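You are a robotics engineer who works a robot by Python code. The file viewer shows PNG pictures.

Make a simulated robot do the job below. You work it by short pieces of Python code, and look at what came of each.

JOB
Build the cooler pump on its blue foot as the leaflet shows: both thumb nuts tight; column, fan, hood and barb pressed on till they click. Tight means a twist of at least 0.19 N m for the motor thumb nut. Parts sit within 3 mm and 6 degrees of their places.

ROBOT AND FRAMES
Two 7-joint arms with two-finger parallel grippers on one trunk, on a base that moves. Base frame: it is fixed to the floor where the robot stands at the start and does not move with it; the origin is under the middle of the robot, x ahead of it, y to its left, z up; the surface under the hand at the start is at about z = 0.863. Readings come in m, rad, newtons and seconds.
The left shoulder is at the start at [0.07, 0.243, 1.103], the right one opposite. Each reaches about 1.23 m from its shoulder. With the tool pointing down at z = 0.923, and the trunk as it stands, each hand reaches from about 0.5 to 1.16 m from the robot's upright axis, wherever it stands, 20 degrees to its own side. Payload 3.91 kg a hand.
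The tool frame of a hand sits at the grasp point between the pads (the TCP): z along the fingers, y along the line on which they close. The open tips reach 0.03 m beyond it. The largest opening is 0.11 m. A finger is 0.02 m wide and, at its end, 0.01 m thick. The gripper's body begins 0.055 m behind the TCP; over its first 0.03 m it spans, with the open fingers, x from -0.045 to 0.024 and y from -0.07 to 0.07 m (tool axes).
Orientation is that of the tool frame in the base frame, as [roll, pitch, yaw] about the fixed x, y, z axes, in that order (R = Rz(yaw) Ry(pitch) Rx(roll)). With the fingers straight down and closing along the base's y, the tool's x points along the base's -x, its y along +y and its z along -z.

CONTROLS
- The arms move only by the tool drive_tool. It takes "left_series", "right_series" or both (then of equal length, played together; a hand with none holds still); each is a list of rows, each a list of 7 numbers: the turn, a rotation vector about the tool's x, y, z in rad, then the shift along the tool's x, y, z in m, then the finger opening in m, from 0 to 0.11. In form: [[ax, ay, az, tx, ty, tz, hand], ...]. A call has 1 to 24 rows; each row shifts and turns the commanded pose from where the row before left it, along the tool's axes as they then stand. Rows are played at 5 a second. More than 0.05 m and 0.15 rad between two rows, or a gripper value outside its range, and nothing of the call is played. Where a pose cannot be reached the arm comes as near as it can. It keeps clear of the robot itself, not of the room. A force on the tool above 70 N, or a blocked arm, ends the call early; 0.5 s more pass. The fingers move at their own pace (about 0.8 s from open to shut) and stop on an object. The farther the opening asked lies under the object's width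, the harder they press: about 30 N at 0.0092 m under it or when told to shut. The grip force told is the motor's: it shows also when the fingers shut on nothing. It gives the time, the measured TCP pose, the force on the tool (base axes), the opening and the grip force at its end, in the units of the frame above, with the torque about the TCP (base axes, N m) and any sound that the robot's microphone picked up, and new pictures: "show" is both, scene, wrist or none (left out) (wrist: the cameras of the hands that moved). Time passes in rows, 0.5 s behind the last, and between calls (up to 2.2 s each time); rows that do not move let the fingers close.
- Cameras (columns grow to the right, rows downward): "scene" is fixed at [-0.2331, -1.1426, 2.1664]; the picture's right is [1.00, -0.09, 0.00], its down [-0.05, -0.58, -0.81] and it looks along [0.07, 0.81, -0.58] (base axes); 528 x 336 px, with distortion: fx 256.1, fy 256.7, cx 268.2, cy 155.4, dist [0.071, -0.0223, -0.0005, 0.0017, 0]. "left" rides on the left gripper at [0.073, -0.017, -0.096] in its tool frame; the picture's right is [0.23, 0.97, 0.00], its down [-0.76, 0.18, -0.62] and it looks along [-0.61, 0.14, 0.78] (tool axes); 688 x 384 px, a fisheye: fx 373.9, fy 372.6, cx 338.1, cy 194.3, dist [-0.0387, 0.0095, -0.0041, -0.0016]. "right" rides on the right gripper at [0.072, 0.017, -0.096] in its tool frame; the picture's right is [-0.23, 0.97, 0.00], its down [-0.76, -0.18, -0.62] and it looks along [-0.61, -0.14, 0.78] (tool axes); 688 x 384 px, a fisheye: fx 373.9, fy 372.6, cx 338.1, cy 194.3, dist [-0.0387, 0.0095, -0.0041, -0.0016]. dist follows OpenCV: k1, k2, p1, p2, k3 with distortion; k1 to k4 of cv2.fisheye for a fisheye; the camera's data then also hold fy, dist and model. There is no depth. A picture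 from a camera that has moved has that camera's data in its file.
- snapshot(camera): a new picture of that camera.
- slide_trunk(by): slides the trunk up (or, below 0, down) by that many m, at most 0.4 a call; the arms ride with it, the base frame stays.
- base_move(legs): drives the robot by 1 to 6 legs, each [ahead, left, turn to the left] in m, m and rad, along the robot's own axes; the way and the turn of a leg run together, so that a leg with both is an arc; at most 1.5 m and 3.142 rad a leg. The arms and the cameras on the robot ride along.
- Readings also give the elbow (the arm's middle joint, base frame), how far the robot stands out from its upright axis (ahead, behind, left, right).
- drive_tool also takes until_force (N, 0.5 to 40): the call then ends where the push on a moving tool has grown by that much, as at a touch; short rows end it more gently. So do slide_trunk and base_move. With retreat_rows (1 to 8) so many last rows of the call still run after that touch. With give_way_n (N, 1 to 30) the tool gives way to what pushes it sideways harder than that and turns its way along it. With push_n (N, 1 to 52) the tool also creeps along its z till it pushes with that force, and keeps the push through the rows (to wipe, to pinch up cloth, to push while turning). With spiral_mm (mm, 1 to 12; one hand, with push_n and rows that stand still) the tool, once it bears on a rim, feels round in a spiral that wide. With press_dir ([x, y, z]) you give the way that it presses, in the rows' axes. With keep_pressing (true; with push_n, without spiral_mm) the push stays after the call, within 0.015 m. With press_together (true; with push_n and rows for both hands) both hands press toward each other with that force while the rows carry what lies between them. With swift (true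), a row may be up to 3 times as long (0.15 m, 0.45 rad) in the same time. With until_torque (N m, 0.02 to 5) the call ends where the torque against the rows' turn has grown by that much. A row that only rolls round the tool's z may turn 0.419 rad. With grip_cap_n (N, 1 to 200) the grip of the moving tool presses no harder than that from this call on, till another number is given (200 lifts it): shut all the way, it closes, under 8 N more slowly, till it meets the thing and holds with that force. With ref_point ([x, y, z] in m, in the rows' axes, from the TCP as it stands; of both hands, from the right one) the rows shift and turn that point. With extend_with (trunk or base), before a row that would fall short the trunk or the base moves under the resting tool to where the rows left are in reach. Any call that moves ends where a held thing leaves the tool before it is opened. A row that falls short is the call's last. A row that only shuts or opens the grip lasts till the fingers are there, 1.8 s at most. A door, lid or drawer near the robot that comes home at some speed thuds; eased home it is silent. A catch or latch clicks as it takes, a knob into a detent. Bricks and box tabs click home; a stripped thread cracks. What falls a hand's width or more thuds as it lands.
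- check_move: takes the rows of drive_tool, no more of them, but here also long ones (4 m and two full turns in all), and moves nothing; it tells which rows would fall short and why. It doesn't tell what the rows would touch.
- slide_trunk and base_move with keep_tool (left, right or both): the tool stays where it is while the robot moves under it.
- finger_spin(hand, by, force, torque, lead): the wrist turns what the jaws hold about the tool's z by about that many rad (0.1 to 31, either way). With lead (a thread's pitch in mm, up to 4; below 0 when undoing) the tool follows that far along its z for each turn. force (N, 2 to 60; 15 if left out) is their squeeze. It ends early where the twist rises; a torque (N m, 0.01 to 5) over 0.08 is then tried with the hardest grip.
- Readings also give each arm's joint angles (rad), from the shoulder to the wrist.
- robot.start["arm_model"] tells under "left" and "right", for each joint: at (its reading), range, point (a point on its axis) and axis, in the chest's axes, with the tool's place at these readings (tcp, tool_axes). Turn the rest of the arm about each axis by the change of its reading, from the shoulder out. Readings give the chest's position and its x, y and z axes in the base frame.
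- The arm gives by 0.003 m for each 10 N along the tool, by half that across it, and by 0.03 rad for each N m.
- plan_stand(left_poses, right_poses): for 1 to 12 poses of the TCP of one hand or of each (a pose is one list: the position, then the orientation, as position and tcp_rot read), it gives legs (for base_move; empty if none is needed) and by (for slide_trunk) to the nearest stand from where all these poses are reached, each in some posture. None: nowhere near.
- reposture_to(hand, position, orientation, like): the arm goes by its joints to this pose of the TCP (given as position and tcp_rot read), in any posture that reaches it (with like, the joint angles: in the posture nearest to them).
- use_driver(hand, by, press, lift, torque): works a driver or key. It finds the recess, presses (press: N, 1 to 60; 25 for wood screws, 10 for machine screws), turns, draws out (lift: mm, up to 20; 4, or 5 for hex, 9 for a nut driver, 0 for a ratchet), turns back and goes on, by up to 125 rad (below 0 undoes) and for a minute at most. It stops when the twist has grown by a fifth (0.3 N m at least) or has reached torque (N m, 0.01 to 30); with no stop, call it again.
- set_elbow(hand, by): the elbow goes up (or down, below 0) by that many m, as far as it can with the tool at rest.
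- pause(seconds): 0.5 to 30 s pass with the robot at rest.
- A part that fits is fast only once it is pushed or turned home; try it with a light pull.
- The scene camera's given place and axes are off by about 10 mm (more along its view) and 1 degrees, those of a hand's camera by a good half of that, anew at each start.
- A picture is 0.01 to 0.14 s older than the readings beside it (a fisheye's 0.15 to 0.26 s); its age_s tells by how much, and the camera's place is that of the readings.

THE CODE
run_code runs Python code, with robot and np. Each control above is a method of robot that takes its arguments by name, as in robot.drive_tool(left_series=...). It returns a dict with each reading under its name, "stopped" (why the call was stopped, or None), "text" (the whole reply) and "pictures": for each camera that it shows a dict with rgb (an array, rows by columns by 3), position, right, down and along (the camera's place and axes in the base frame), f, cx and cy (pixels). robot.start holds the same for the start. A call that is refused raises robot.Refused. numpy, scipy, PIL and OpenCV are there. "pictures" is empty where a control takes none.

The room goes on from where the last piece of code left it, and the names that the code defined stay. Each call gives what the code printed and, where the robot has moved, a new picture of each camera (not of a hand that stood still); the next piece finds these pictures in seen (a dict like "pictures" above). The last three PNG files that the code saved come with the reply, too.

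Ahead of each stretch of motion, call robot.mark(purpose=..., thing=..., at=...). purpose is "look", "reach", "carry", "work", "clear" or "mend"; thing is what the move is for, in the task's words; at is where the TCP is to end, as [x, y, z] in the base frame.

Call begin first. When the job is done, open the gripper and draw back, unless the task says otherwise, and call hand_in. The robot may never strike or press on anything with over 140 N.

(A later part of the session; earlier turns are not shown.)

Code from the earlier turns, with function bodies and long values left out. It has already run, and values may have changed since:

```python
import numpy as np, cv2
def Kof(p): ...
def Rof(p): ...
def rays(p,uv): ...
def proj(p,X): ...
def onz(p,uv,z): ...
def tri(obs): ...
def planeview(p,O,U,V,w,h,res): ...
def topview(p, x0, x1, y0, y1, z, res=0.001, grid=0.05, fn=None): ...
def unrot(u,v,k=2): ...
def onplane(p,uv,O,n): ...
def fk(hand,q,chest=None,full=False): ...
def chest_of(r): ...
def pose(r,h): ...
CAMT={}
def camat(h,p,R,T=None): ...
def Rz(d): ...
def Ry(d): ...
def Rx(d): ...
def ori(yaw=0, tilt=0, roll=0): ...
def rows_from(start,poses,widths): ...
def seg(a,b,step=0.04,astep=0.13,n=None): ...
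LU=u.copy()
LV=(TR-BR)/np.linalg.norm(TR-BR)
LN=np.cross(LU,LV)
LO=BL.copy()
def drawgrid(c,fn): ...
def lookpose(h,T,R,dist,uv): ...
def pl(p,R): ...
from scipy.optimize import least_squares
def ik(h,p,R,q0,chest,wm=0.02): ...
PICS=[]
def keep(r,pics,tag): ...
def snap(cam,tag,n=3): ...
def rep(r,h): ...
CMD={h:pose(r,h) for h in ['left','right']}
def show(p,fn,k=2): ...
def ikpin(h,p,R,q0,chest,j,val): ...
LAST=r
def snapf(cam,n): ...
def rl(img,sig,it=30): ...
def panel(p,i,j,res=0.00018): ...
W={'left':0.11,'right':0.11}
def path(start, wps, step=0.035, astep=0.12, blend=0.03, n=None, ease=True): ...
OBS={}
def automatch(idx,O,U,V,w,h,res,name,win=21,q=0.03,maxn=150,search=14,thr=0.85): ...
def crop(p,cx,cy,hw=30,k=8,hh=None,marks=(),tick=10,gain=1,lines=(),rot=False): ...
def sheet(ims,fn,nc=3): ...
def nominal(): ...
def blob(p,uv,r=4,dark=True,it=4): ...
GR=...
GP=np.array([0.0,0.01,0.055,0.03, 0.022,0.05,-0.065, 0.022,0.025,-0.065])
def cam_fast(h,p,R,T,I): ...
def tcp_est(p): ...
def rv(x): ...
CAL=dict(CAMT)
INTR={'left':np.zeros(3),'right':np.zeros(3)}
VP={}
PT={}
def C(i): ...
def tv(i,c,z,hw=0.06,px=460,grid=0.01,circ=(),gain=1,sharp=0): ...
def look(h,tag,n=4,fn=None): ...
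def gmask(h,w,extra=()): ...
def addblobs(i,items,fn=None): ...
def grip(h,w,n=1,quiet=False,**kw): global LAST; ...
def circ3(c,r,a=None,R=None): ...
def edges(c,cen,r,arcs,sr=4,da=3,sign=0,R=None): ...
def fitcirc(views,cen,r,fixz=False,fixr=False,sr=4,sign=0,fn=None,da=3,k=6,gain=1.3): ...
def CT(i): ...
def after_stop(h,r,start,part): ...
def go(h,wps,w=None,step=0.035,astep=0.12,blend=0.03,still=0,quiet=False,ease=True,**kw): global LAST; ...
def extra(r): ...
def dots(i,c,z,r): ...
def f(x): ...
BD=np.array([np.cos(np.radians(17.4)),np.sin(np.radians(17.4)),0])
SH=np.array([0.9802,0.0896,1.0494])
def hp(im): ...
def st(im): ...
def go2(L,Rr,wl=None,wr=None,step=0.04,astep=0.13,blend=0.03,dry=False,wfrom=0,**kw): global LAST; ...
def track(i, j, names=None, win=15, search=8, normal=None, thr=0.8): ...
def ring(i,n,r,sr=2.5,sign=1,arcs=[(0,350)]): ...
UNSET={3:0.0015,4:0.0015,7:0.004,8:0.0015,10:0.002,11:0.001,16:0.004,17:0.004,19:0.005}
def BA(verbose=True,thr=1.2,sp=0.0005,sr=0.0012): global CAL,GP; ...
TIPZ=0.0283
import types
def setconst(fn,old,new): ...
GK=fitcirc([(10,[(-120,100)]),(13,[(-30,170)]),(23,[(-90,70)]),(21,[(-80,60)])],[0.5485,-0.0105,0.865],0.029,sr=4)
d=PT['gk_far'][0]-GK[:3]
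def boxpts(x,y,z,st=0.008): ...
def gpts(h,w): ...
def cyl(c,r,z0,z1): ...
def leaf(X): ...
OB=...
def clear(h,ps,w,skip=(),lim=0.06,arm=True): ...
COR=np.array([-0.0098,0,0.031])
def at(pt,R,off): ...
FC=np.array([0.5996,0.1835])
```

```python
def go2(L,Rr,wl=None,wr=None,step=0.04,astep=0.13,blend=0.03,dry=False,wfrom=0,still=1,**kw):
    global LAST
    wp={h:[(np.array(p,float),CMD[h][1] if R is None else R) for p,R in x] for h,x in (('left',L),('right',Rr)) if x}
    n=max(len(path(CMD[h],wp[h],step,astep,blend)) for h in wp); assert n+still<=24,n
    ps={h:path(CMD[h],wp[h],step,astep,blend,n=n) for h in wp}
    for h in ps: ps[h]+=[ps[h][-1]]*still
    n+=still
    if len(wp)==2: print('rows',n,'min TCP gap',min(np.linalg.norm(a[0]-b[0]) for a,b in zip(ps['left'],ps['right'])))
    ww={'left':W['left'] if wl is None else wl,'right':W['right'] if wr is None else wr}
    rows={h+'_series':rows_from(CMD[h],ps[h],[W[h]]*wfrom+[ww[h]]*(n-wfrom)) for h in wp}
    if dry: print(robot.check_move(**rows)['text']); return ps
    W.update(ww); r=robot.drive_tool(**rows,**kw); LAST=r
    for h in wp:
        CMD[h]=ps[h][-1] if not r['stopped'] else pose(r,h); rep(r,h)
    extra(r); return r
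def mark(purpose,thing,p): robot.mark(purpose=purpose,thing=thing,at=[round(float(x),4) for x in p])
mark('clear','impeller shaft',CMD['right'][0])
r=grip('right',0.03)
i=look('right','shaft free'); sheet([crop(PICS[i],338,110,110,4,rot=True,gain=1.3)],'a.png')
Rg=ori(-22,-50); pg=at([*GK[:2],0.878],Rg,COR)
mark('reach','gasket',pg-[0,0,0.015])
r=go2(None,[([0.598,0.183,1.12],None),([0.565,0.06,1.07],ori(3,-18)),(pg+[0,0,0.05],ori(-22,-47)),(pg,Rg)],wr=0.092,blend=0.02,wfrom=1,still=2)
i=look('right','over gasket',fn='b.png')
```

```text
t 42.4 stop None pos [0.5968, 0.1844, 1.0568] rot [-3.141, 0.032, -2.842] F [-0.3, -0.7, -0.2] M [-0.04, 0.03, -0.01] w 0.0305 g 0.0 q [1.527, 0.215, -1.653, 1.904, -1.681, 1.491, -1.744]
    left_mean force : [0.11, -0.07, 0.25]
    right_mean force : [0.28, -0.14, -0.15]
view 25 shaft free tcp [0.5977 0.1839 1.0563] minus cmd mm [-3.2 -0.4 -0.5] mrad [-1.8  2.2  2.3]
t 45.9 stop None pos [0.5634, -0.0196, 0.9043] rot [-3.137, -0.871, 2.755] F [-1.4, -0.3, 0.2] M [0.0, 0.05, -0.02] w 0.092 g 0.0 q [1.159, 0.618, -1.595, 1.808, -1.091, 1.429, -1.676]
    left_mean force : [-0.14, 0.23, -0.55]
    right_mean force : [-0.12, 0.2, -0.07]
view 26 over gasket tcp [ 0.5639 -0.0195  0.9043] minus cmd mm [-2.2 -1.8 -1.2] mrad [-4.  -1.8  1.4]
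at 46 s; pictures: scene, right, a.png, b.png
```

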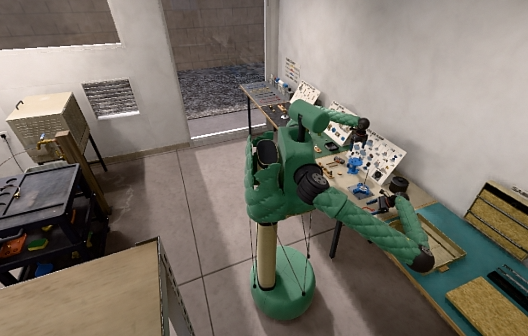

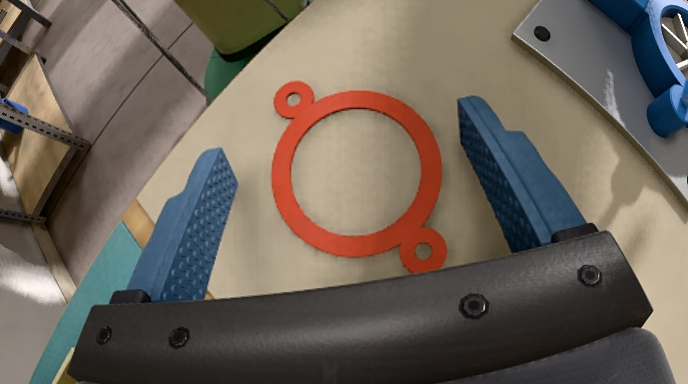

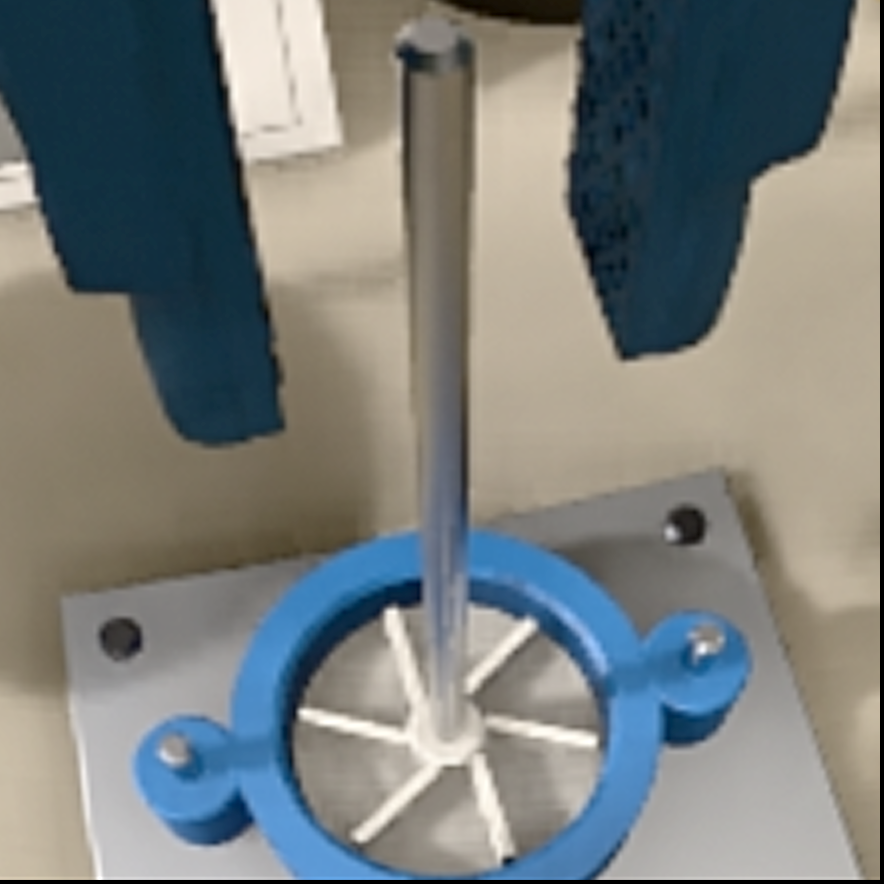

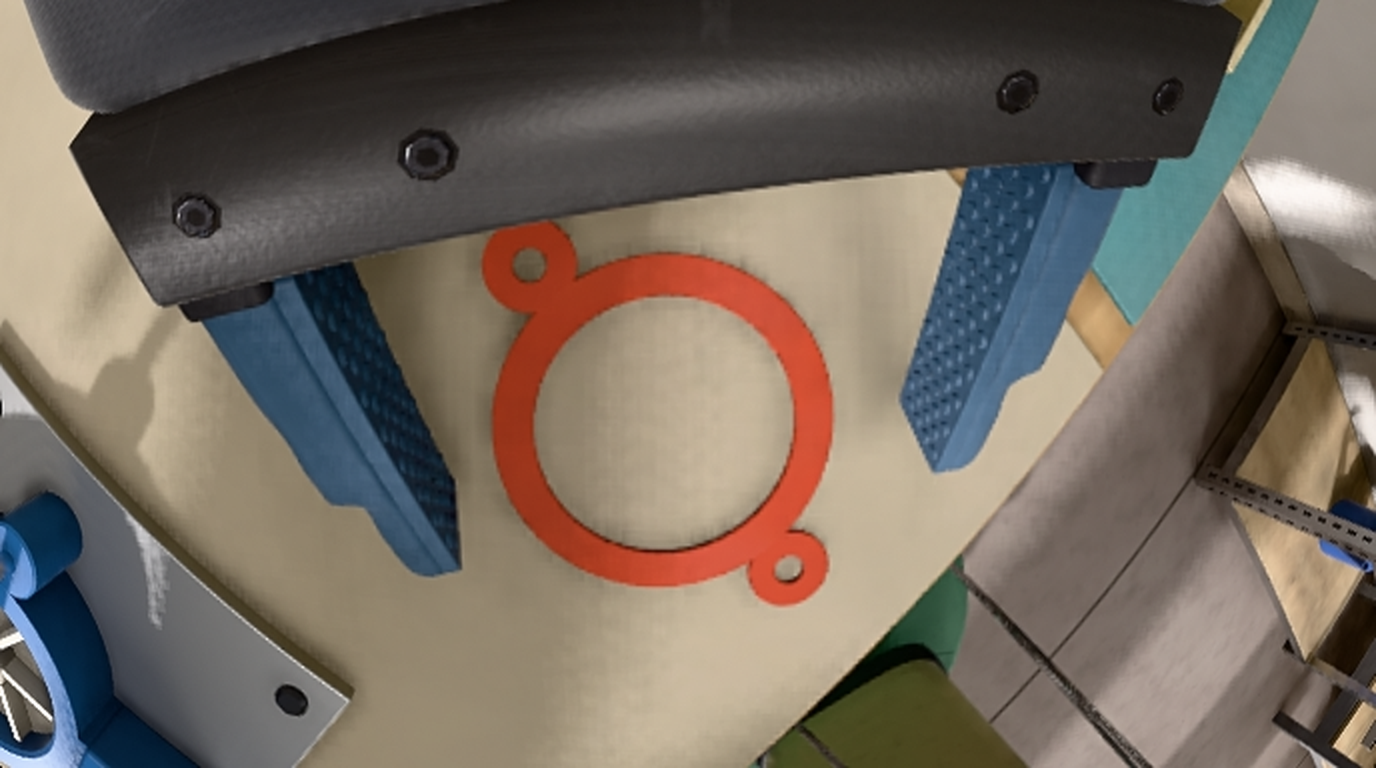

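```python
x=fitcirc([(26,[(0,357)])],GK[:3],0.029,sr=5,fixz=True); x=fitcirc([(26,[(25,170),(205,350)])],GK[:3],0.038,sr=5,fixz=True)
e1=blob(PICS[26],(423,251),11,False); e2=blob(PICS[26],(293,100),9,False); E=onz(C(26),[e1,e2],0.8645); print(E,E.mean(0),np.linalg.norm(E[0]-E[1]))
p,R=tcp_est(PICS[26]); print('corner',p+R@COR,p+R@[-0.0095,0,0.0286], 'roll', R[2,1])
sheet([crop(PICS[26],357,175,100,6,rot=True)],'a.png')
```

```text
circle [ 0.5495 -0.0122  0.864   0.0285] n [120] rms px 0.27
circle [ 0.5492 -0.0122  0.864   0.0379] n [98] rms px 0.23
[[ 0.595  -0.007   0.8645]
 [ 0.5048 -0.019   0.8645]] [ 0.5499 -0.013   0.8645] 0.09095814909192532
corner [ 0.5478 -0.0131  0.8768] [ 0.5493 -0.0137  0.8786] roll -0.0030685999075908688
at 46 s; pictures: a.png
```

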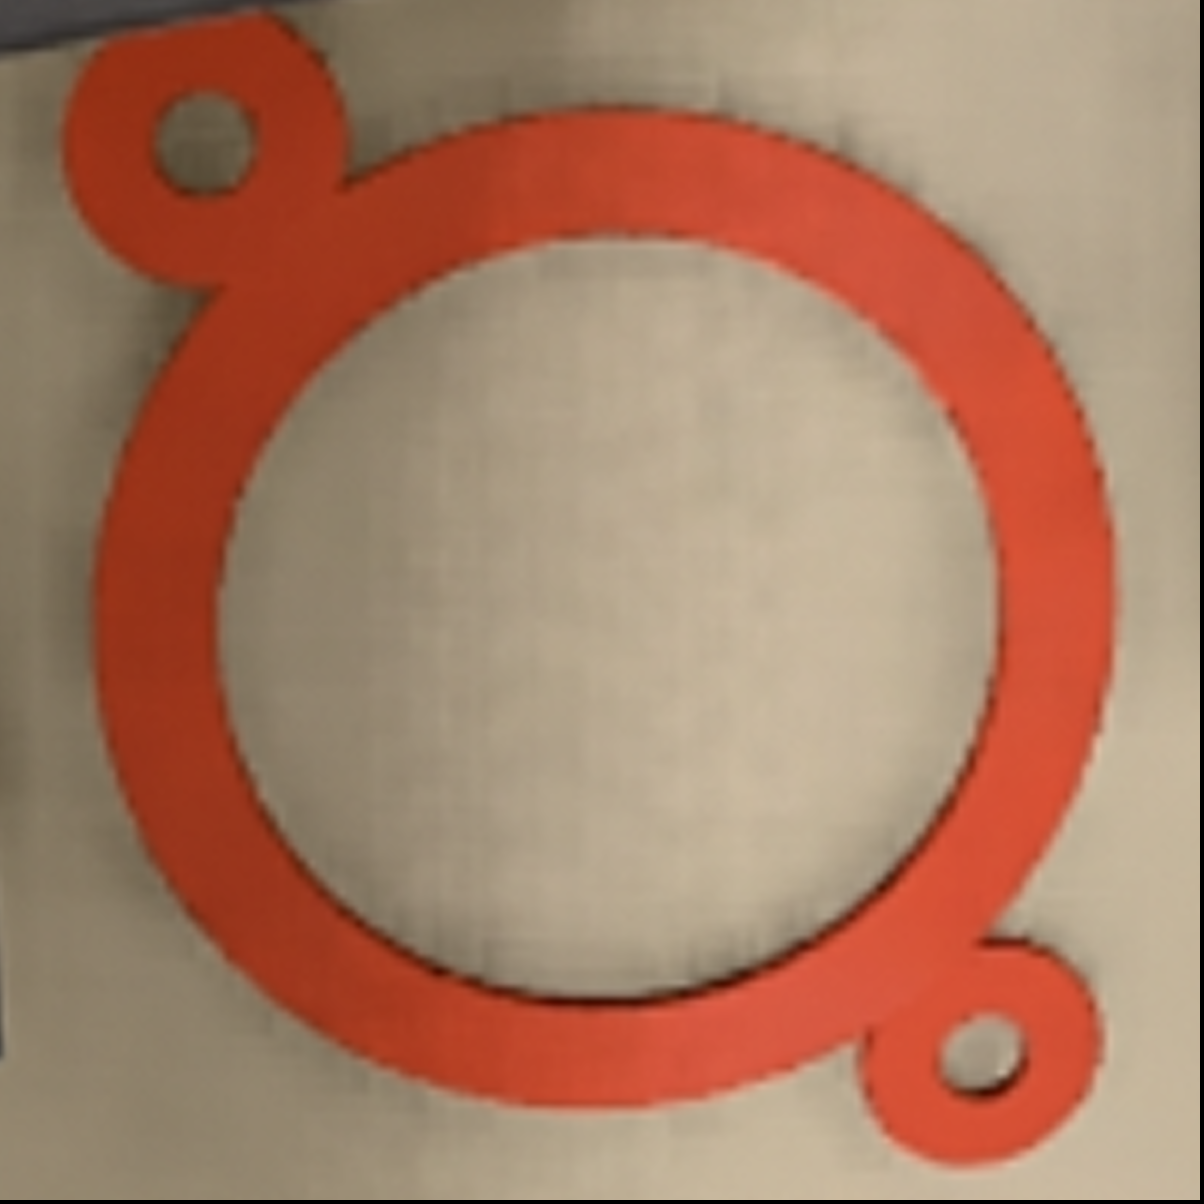

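```python
c0=CMD['right'][0]+[0.0007,0.0012,0]; Rg2=rv([0.0025*np.cos(np.radians(-22)),0.0025*np.sin(np.radians(-22)),0])@CMD['right'][1]
r=go('right',[(c0-[0,0,0.008],Rg2),(c0-[0,0,0.019],Rg2)],w=0.086,step=0.0025,blend=0.002,until_force=2.5)
i=look('right','gasket touch'); p,R=tcp_est(PICS[i]); print('corner',p+R@COR,p+R@[-0.0095,0,0.0286], 'roll', R[2,1])
x=fitcirc([(i,[(0,357)])],GK[:3],0.029,sr=5,fixz=True)
```

```text
t 48.1 stop stopped in row 9 (right hand): the force on the tool changed by as much as was asked; the commanded pose now lies on the row's line, as far along as the tool got pos [0.5652, -0.018, 0.8897] rot [3.141, -0.873, 2.76] F [-0.5, 0.1, 1.7] M [-0.04, 0.01, -0.02] w 0.0857 g 0.3 q [1.141, 0.609, -1.595, 1.787, -1.1, 1.424, -1.695]
   err mm [-1.6 -1.5  3.3] deg [-0.11  0.06  0.11]
view 27 gasket touch tcp [ 0.5653 -0.0182  0.8898] minus cmd mm [-1.5 -1.7  0.1] mrad [-2.9  0.9  2.2]
corner [ 0.5491 -0.0117  0.8623] [ 0.5506 -0.0123  0.8641] roll -0.0004965023849819172
circle [ 0.5495 -0.0127  0.864   0.0285] n [119] rms px 0.27
at 48 s; pictures: scene, right
```

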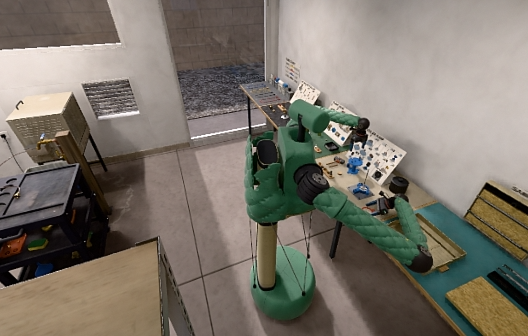

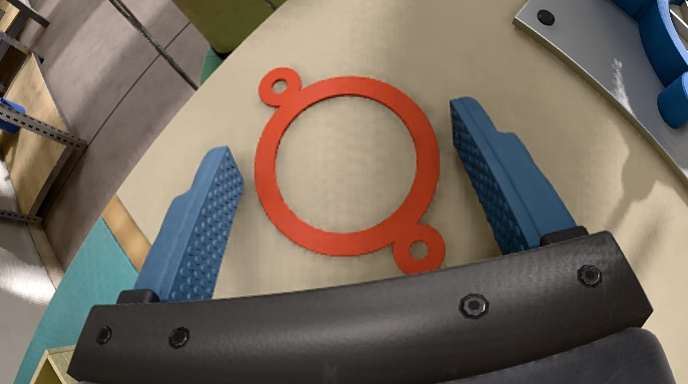

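```python
r=grip('right',0.06,grip_cap_n=7)
i=look('right','gasket gripped')
x=fitcirc([(i,[(0,357)])],GK[:3],0.029,sr=5,fixz=True)
sheet([crop(PICS[i],347,170,130,5,hh=110,rot=True)],'a.png')
```

```text
t 49.9 stop None pos [0.5653, -0.0175, 0.8898] rot [-3.139, -0.87, 2.758] F [0.5, 0.0, 0.7] M [-0.03, 0.03, 0.0] w 0.0741 g 7.7 q [1.141, 0.609, -1.597, 1.789, -1.103, 1.424, -1.691]
    left_mean force : [0.04, 0.06, -0.17]
    right_mean force : [0.21, 0.14, 1.33]
view 28 gasket gripped tcp [ 0.5651 -0.0179  0.8899] minus cmd mm [-1.7 -1.4  0.2] mrad [-4.6 -1.3  2.9]
circle [ 0.5493 -0.0117  0.864   0.0285] n [118] rms px 0.31
at 50 s; pictures: scene, right, a.png
```

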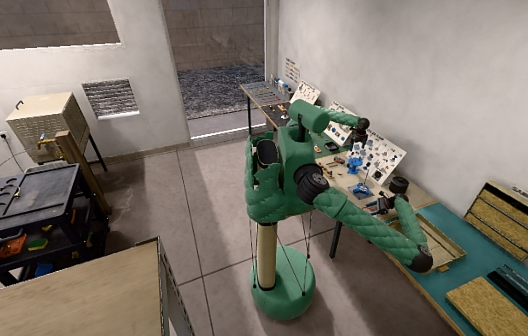

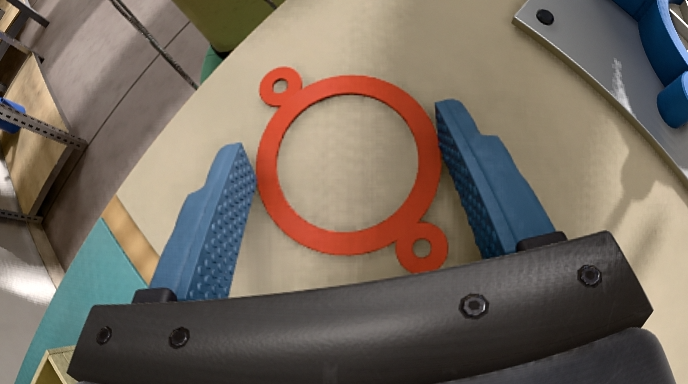

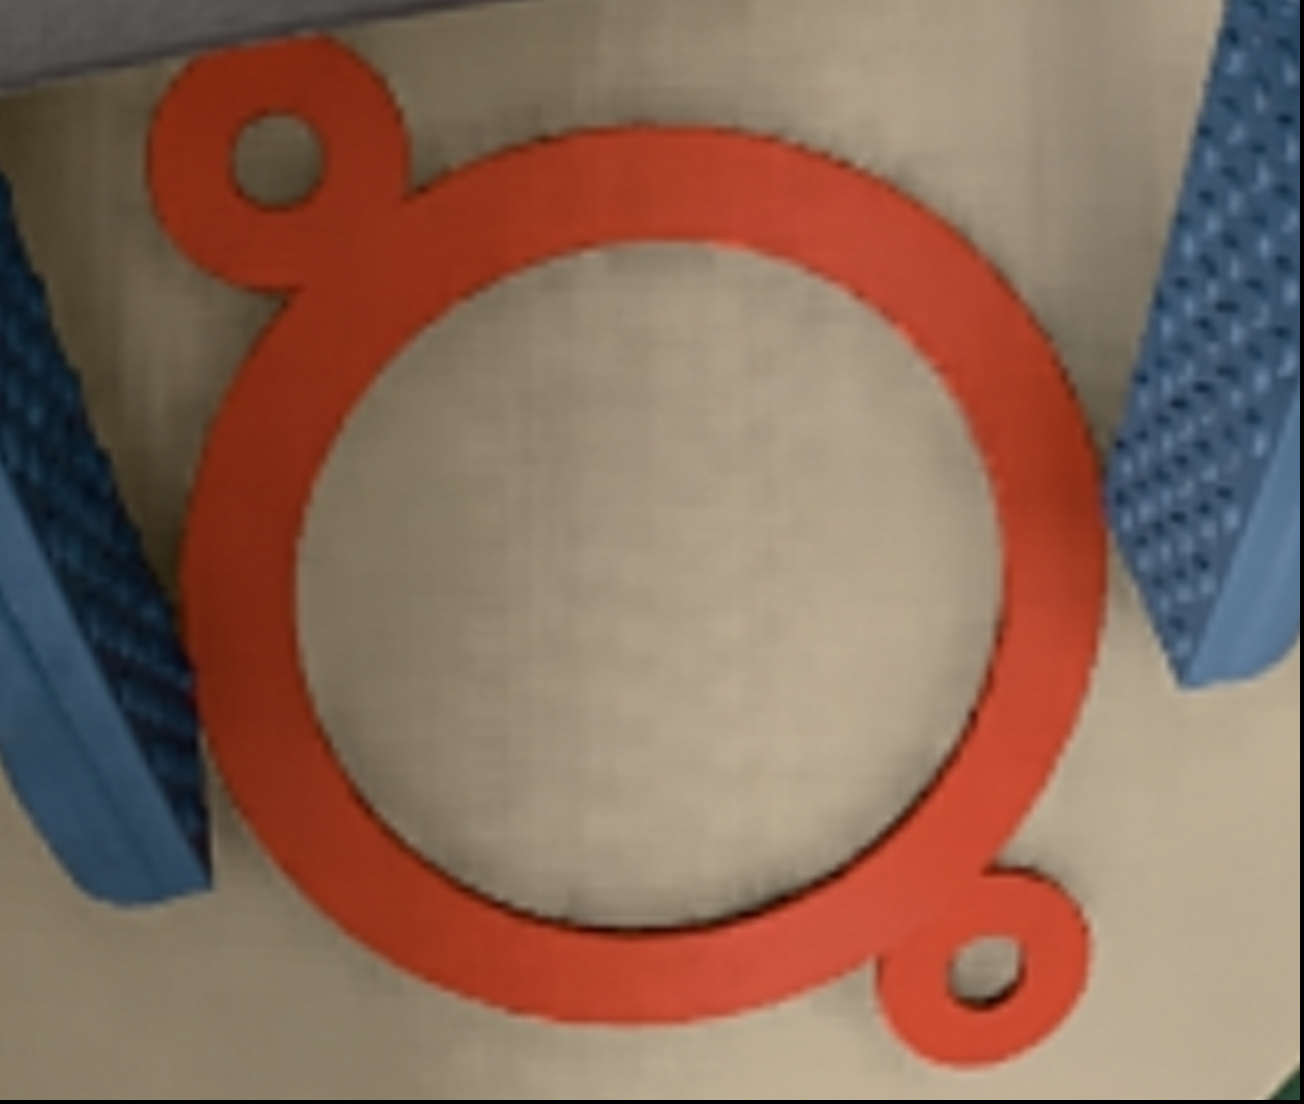

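```python
e0=[blob(PICS[28],(421,248),12,False),blob(PICS[28],(280,86),10,False)]
p,R=tcp_est(PICS[28]); EAR_T=(onz(C(28),e0,0.8637)-p)@R; print(EAR_T,np.linalg.norm(EAR_T[0]-EAR_T[1]))
mark('carry','gasket',at([*FC,0.893],ori(-103,-50),COR))
r=go('right',[(CMD['right'][0]+[0,0,0.025],None)],step=0.008,still=1)
i=look('right','gasket lifted')
print(e0,[blob(PICS[i],e0[0],12,False),blob(PICS[i],e0[1],10,False)])
```

```text
[[-0.0353  0.0231 -0.0013]
 [ 0.016  -0.0239  0.0596]] 0.09241870194203691
t 51.1 stop None pos [0.5654, -0.0165, 0.9147] rot [-3.141, -0.87, 2.758] F [0.3, -0.5, 0.3] M [0.02, -0.02, 0.02] w 0.0742 g 7.8 q [1.161, 0.618, -1.578, 1.815, -1.086, 1.438, -1.665]
   err mm [-1.4  0.  -0. ] deg [-0.21 -0.08  0.05]
view 29 gasket lifted tcp [ 0.5661 -0.0168  0.9148] minus cmd mm [-0.7 -0.3  0.1] mrad [-4.4 -2.5  2.3]
[array([422.0297, 251.6933]), array([278.9872,  88.0568])] [array([433.3147, 239.4339]), array([279.7957,  86.5059])]
at 51 s; pictures: scene, right
```

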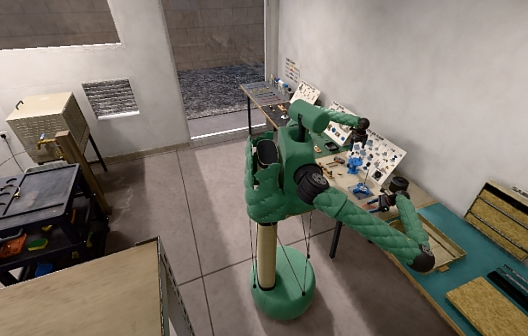

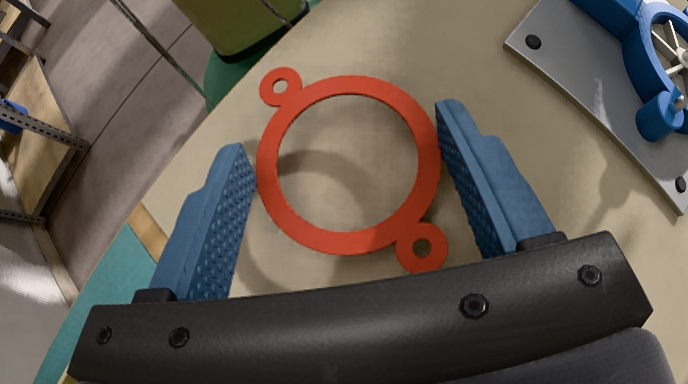

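```python
def redholes(i):
    g=PICS[i]['rgb'].astype(np.float32); m=(g[...,0]-g[...,1])/(g[...,0]+g[...,1]+10); q={'rgb':np.repeat(np.clip(m,0.1,0.4)[...,None]*255,3,2)}
    return np.array([blob(q,(421,248),13),blob(q,(280,86),11)])
print(redholes(28),redholes(29))
p,R=tcp_est(PICS[28]); EW=onz(C(28),redholes(28),0.8637); EAR_T=(EW-p)@R; d=EW[0]-EW[1]; ang=np.degrees(np.arctan2(d[1],d[0])); print(EAR_T,np.linalg.norm(d),ang)
Rp=Rz(106.7-180-ang)@CMD['right'][1]; GC=EAR_T.mean(0); pp=at([*FC,1.09],Rp,GC); R0=CMD['right'][1]
wps=[(CMD['right'][0]+[0,0.0,0.05],Rz(-15)@R0),(pp+[-0.012,-0.11,0.005],Rz(-72)@R0),(pp+[0,0,0.003],Rp),(pp-[0,0,0.176],Rp)]
ps=go2(None,wps,blend=0.015,step=0.03,astep=0.11,still=2,dry=True)['right']; clear('right',ps,0.076)
print([ (p+R@GC).round(3).tolist() for p,R in ps])
```

```text
[[421.4153 247.9475]
 [279.8     86.2612]] [[421.374  247.8199]
 [279.8226  86.1547]]
[[-0.0343  0.0231 -0.0002]
 [ 0.0166 -0.0234  0.0602]] 0.09164815979466574 8.696665185948497
every row is in reach
right clearances {('fingers', 'table'): (0.0344, 0.0), ('fingers', 'shaft'): (0.0346, 0.71), ('body', 'shaft'): (0.0411, 0.83), ('camera', 'shaft'): (0.0213, 0.98), ('fingers', 'foot'): (0.0194, 0.95), ('fingers', 'pinL'): (0.0351, 0.98), ('fingers', 'pinR'): (0.0315, 0.95), ('body', 'pinR'): (0.0579, 0.98)} q end [ 0.83  0.47 -1.28  2.03 -2.27  0.9   0.09]
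[[0.551, -0.009, 0.899], [0.552, -0.008, 0.92], [0.553, -0.005, 0.94], [0.556, 0.004, 0.957], [0.56, 0.014, 0.975], [0.563, 0.023, 0.992], [0.566, 0.032, 1.009], [0.57, 0.041, 1.026], [0.573, 0.049, 1.043], [0.577, 0.058, 1.06], [0.581, 0.066, 1.078], [0.585, 0.078, 1.093], [0.589, 0.108, 1.094], [0.593, 0.137, 1.094], [0.597, 0.167, 1.093], [0.6, 0.184, 1.075], [0.6, 0.184, 1.045], [0.6, 0.184, 1.015], [0.6, 0.184, 0.985], [0.6, 0.184, 0.956], [0.6, 0.184, 0.926], [0.6, 0.184, 0.914], [0.6, 0.184, 0.914], [0.6, 0.184, 0.914]]
at 51 s; pictures: scene
```

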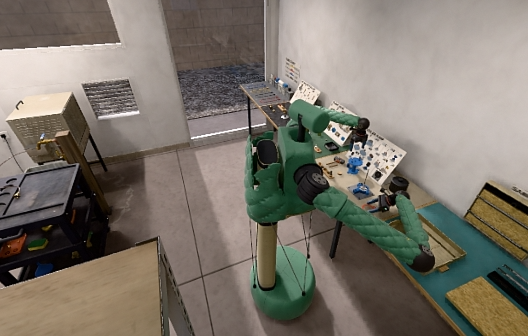

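```python
wps=[(CMD['right'][0]+[0,0.0,0.05],Rz(-15)@R0),(pp+[-0.012,-0.11,0.005],Rz(-72)@R0),(pp+[0,0,0.008],Rp),(pp-[0,0,0.173],Rp)]
r=go2(None,wps,blend=0.012,step=0.031,astep=0.115,still=2)
i=look('right','gasket over pins',fn='a.png'); j=look('left','gasket over pins'); VP[j]=VP[24]
print(redholes(i))
sheet([crop(PICS[i],421,243,25,10),crop(PICS[i],283,93,25,10),crop(PICS[j],235,225,50,5,rot=True)],'b.png')
```

```text
t 56.0 stop None pos [0.5938, 0.1664, 0.942] rot [-3.14, -0.868, 1.326] F [-0.4, -0.6, -0.5] M [0.01, -0.04, -0.01] w 0.0741 g 7.6 q [1.166, 0.51, -1.649, 2.058, -2.335, 0.665, 0.415]
    left_mean force : [-0.09, 0.4, -0.01]
    right_mean force : [0.7, 0.01, -0.33]
view 30 gasket over pins tcp [0.5944 0.1662 0.942 ] minus cmd mm [-1.1 -0.6 -1.1] mrad [-3.3  4.1  0.5]
view 31 gasket over pins tcp [0.6043 0.4191 1.0999] minus cmd mm [-0.7 -0.9 -0.1] mrad [2.  2.6 2.1]
[[421.0195 248.597 ]
 [284.4319  82.6817]]
at 56 s; pictures: scene, right, a.png, b.png
```

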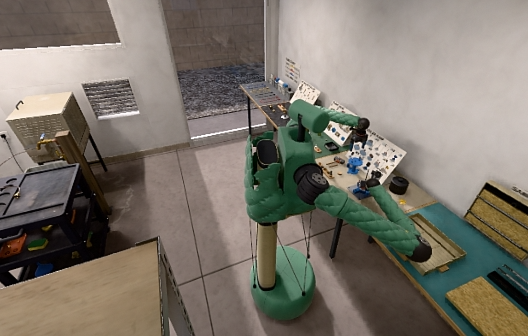

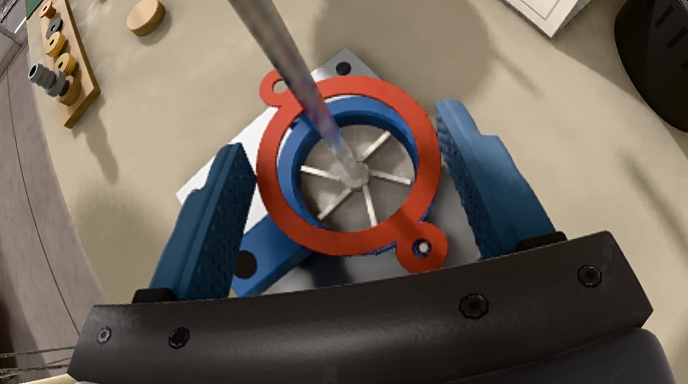

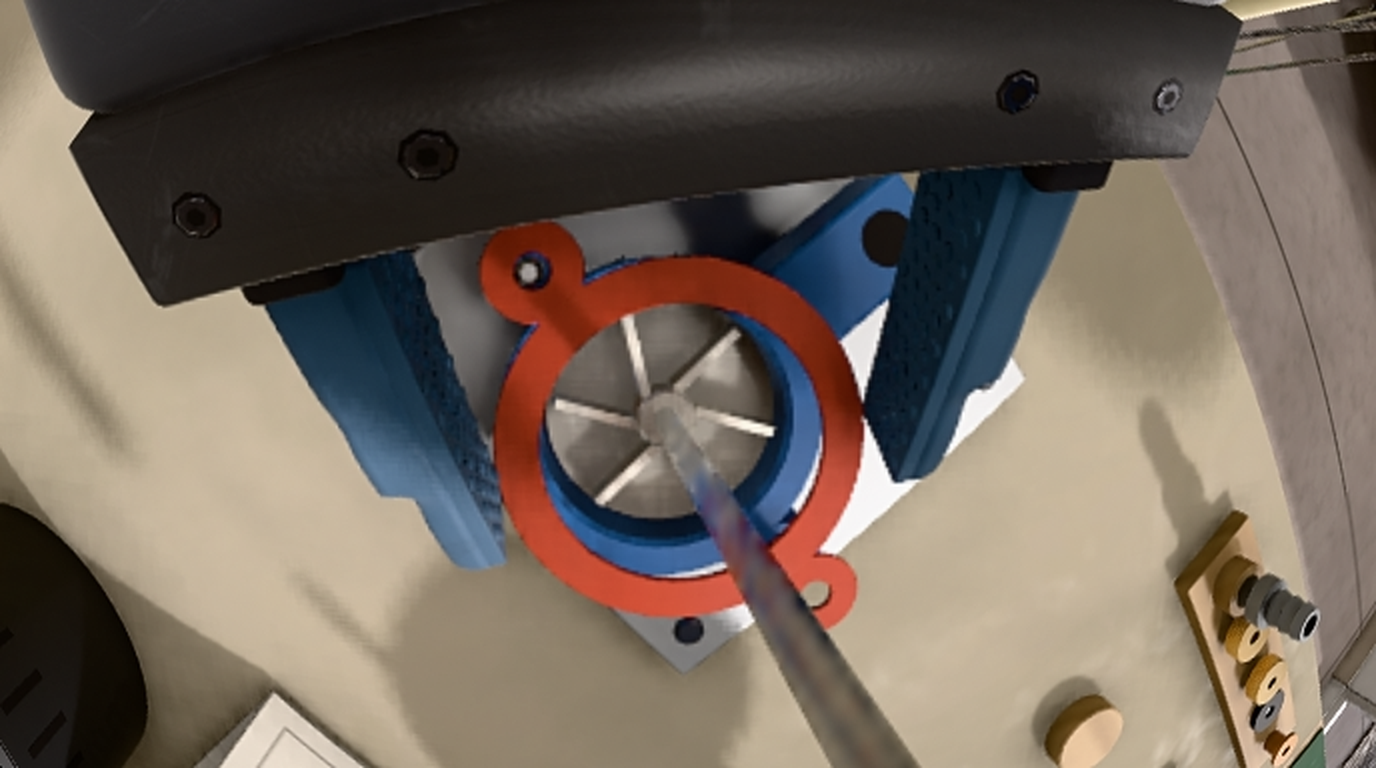

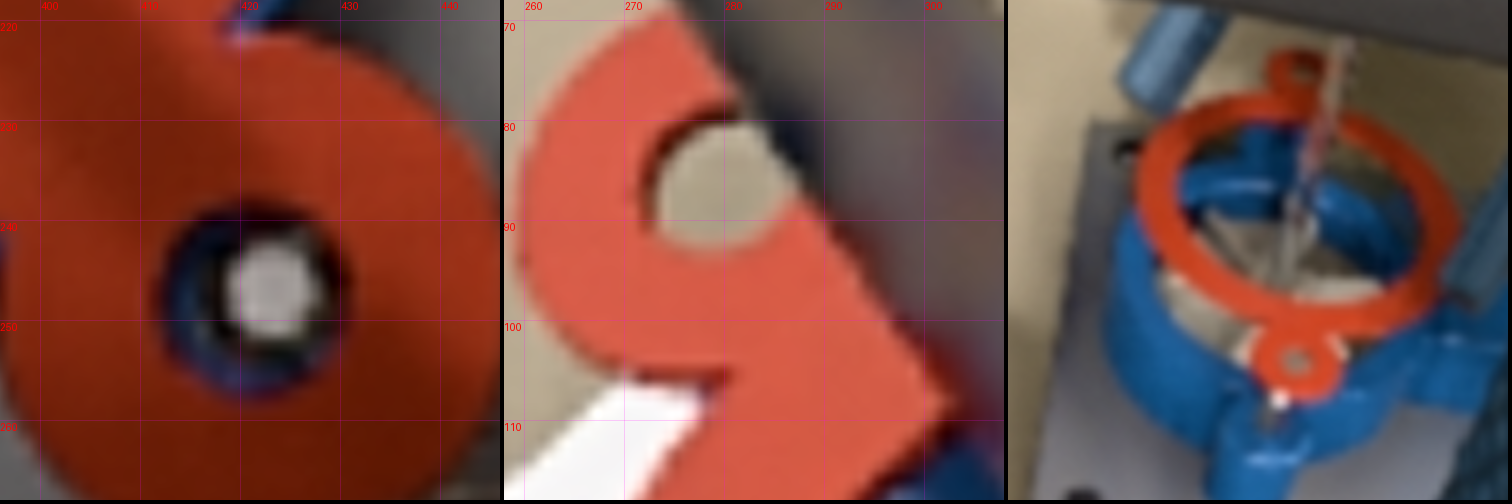

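```python
def pnp(i,obs,sp=0.001,sr=0.002,px=0.35):
    # refine the tool pose of view i from known points
    h=PICS[i]['cam']; p0,R0=tcp_est(PICS[i]); X=np.array([o[0] for o in obs]); U=np.array([o[1] for o in obs])
    f=lambda x:np.r_[(proj(cam_fast(h,p0+x[:3],rv(x[3:])@R0,CAL,INTR[h]),X)-U).ravel()/px,x[:3]/sp,x[3:]/sr]
    so=least_squares(f,np.zeros(6),x_scale=1e-3,loss='soft_l1',f_scale=2); x=so.x; VP[i]=(p0+x[:3],rv(x[3:])@R0)
    print('pnp',(x*1e3).round(1),'res',(so.fun[:-6]*px).round(1)[:16]); return VP[i]
PL,PR=PT['pinL'][0],PT['pinR'][0]
p,R=pnp(30,[(PR,(423.1,247.0)),(PT['pl_bl'][0],blob(PICS[30],(344,69),10))])
E=p+EAR_T@R.T; print(E,E[0]-PR,E[1]-PL)
uvL=np.array([285-(1297-1008)/5-.1,275-361/5-.1]); print(onz(C(31),uvL,E[1][2]),tri([(C(31),uvL),(C(30),(279.8,86.2))]))
x=fitcirc([(30,[(-40,100)])],[*FC,0.893],0.038,fixz=True,sr=3)
```

```text
pnp [ 0.3  0.5 -1.1 -0.4 -0.3 -1.1] res [-0.1 -0.1  0.2  0.1]
[[0.6117 0.1394 0.9149]
 [0.5856 0.2273 0.9147]] [-0.0014 -0.0002  0.0115] [-0.001  -0.0004  0.011 ]
[0.5852 0.2275 0.9147] (array([0.5854, 0.2274, 0.9146]), [[0.2, 0.1], [-0.4, 0.2]])
circle [0.5988 0.1833 0.893  0.039 ] n [36] rms px 1.23
at 56 s; pictures: none, as the robot has not moved
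```

```python
c0=CMD['right'][0]+[0.0011,0.0002,0]
r=go('right',[(c0-[0,0,0.004],None),(c0-[0,0,0.0205],None)],step=0.003,blend=0.001,until_force=2,still=1)
i=look('right','gasket on pins'); j=look('left','gasket on pins'); VP[j]=VP[24]
sheet([crop(PICS[i],347,170,120,3,rot=True),crop(PICS[j],235,220,50,7,rot=True)],'b.png')
```

```text
t 57.8 stop stopped in row 6 (right hand): the force on the tool changed by as much as was asked; the commanded pose now lies on the row's line, as far along as the tool got pos [0.5938, 0.1657, 0.9331] rot [-3.14, -0.867, 1.324] F [0.1, 0.0, -0.3] M [0.0, 0.01, 0.01] w 0.0741 g 7.5 q [1.152, 0.511, -1.651, 2.046, -2.339, 0.656, 0.403]
   err mm [-2.8 -1.2 10.5] deg [-0.27  0.27 -0.07]
view 32 gasket on pins tcp [0.5942 0.1651 0.9334] minus cmd mm [-2.4 -1.8  0.3] mrad [-3.9  5.2 -1.5]
view 33 gasket on pins tcp [0.6046 0.419  1.0997] minus cmd mm [-0.4 -1.  -0.3] mrad [1.9 2.8 2.1]
at 58 s; pictures: scene, right, b.png
```

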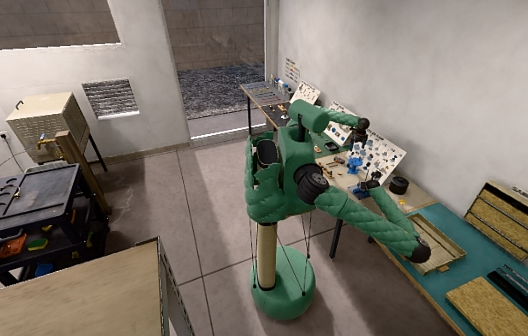

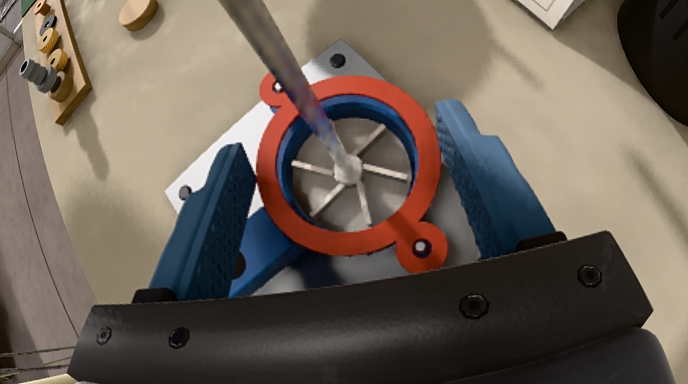

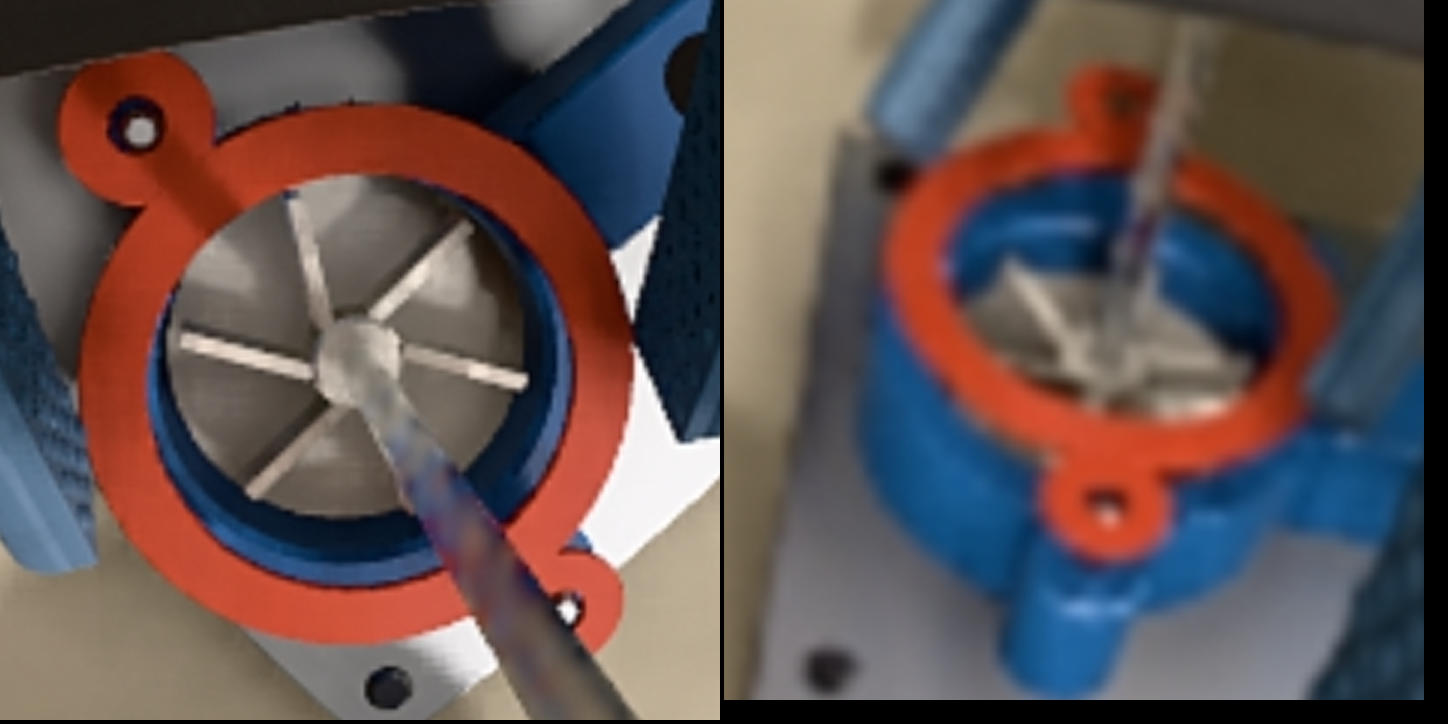

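```python
uR=blob(PICS[32],(420,246),7,False); uL=blob(PICS[32],(278,87),5,False)
p,R=pnp(32,[(PR,uR),(PT['pl_bl'][0],blob(PICS[32],(338,61),10))])
E=p+EAR_T@R.T; print(E,E[0]-PR,E[1]-PL,uR,uL,proj(C(32),PL),redholes(32))
sheet([crop(PICS[32],421,247,18,14,gain=1.8),crop(PICS[32],281,88,18,14,gain=1.5),crop(PICS[33],230,198,12,20),crop(PICS[24],230,198,12,20)],'b.png',2)
```

```text
pnp [ 2.   0.8 -1.5 -0.7  0.1  0.7] res [ 0.1 -0.2 -0.   0.2]
[[0.6132 0.1386 0.9058]
 [0.5871 0.2264 0.9056]] [ 0.0001 -0.001   0.0025] [ 0.0005 -0.0012  0.0019] [419.813  246.0031] [277.3768  86.203 ] [[279.3172  86.4877]] [[420.4934 247.1218]
 [280.2204  81.9491]]
at 58 s; pictures: b.png
```

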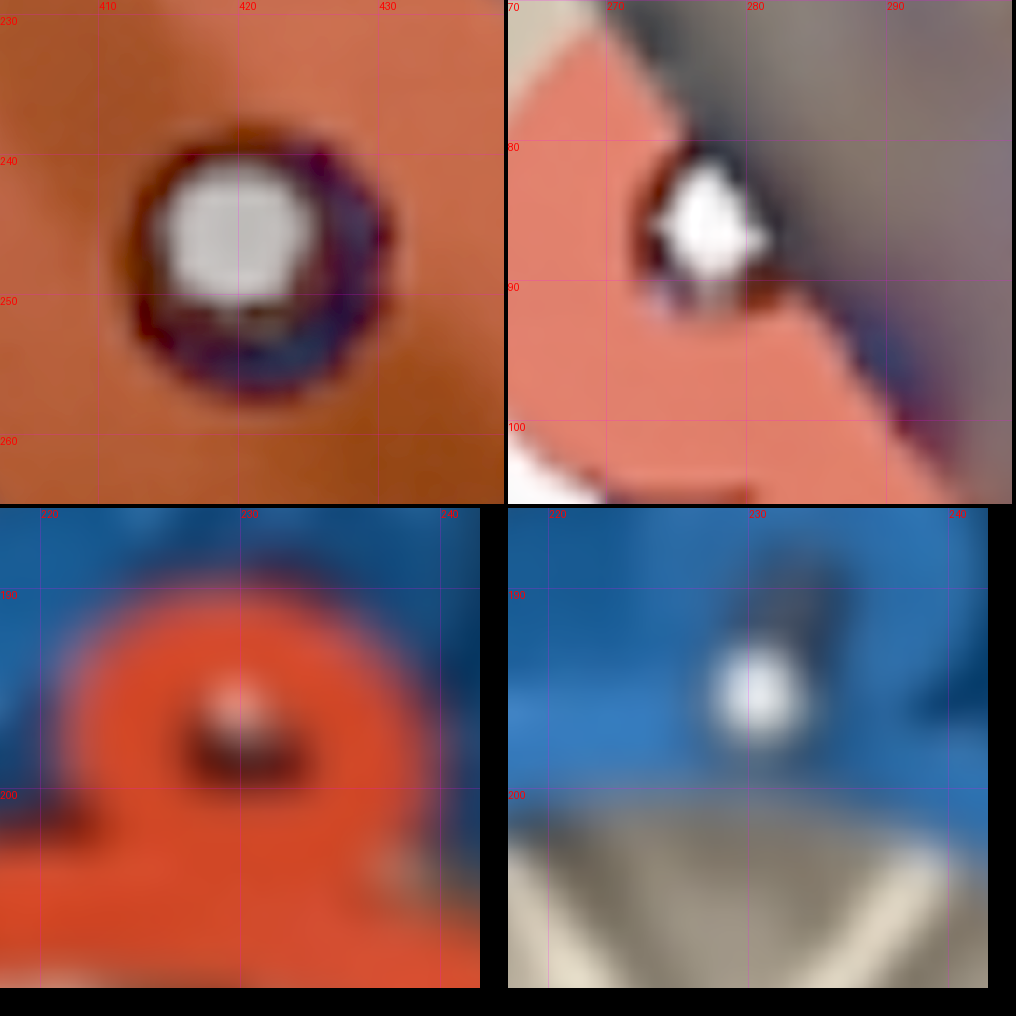

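```python
c0=CMD['right'][0]+[-0.0002,0.0008,0]
r=go('right',[(c0,None),(c0-[0,0,0.0125],None)],step=0.0016,blend=0.0,until_force=2.5,still=1)
i=look('right','gasket on pins'); j=look('left','gasket on pins'); VP[j]=VP[24]
sheet([crop(PICS[i],347,170,120,3,rot=True),crop(PICS[j],235,220,50,7,rot=True)],'b.png')
```

```text
t 60.3 stop None pos [0.5922, 0.1657, 0.92] rot [-3.14, -0.87, 1.323] F [1.0, 0.0, -0.4] M [-0.02, -0.02, 0.02] w 0.0741 g 7.3 q [1.133, 0.508, -1.651, 2.033, -2.354, 0.649, 0.396]
   err mm [-4.2 -2.  -0.6] deg [-0.1   0.23 -0.13]
view 34 gasket on pins tcp [0.5939 0.1652 0.9204] minus cmd mm [-2.5 -2.5 -0.2] mrad [-2.2  4.6 -0.7]
view 35 gasket on pins tcp [0.6045 0.4191 1.0997] minus cmd mm [-0.5 -0.9 -0.3] mrad [2.  2.7 2.1]
at 60 s; pictures: scene, right, b.png
```

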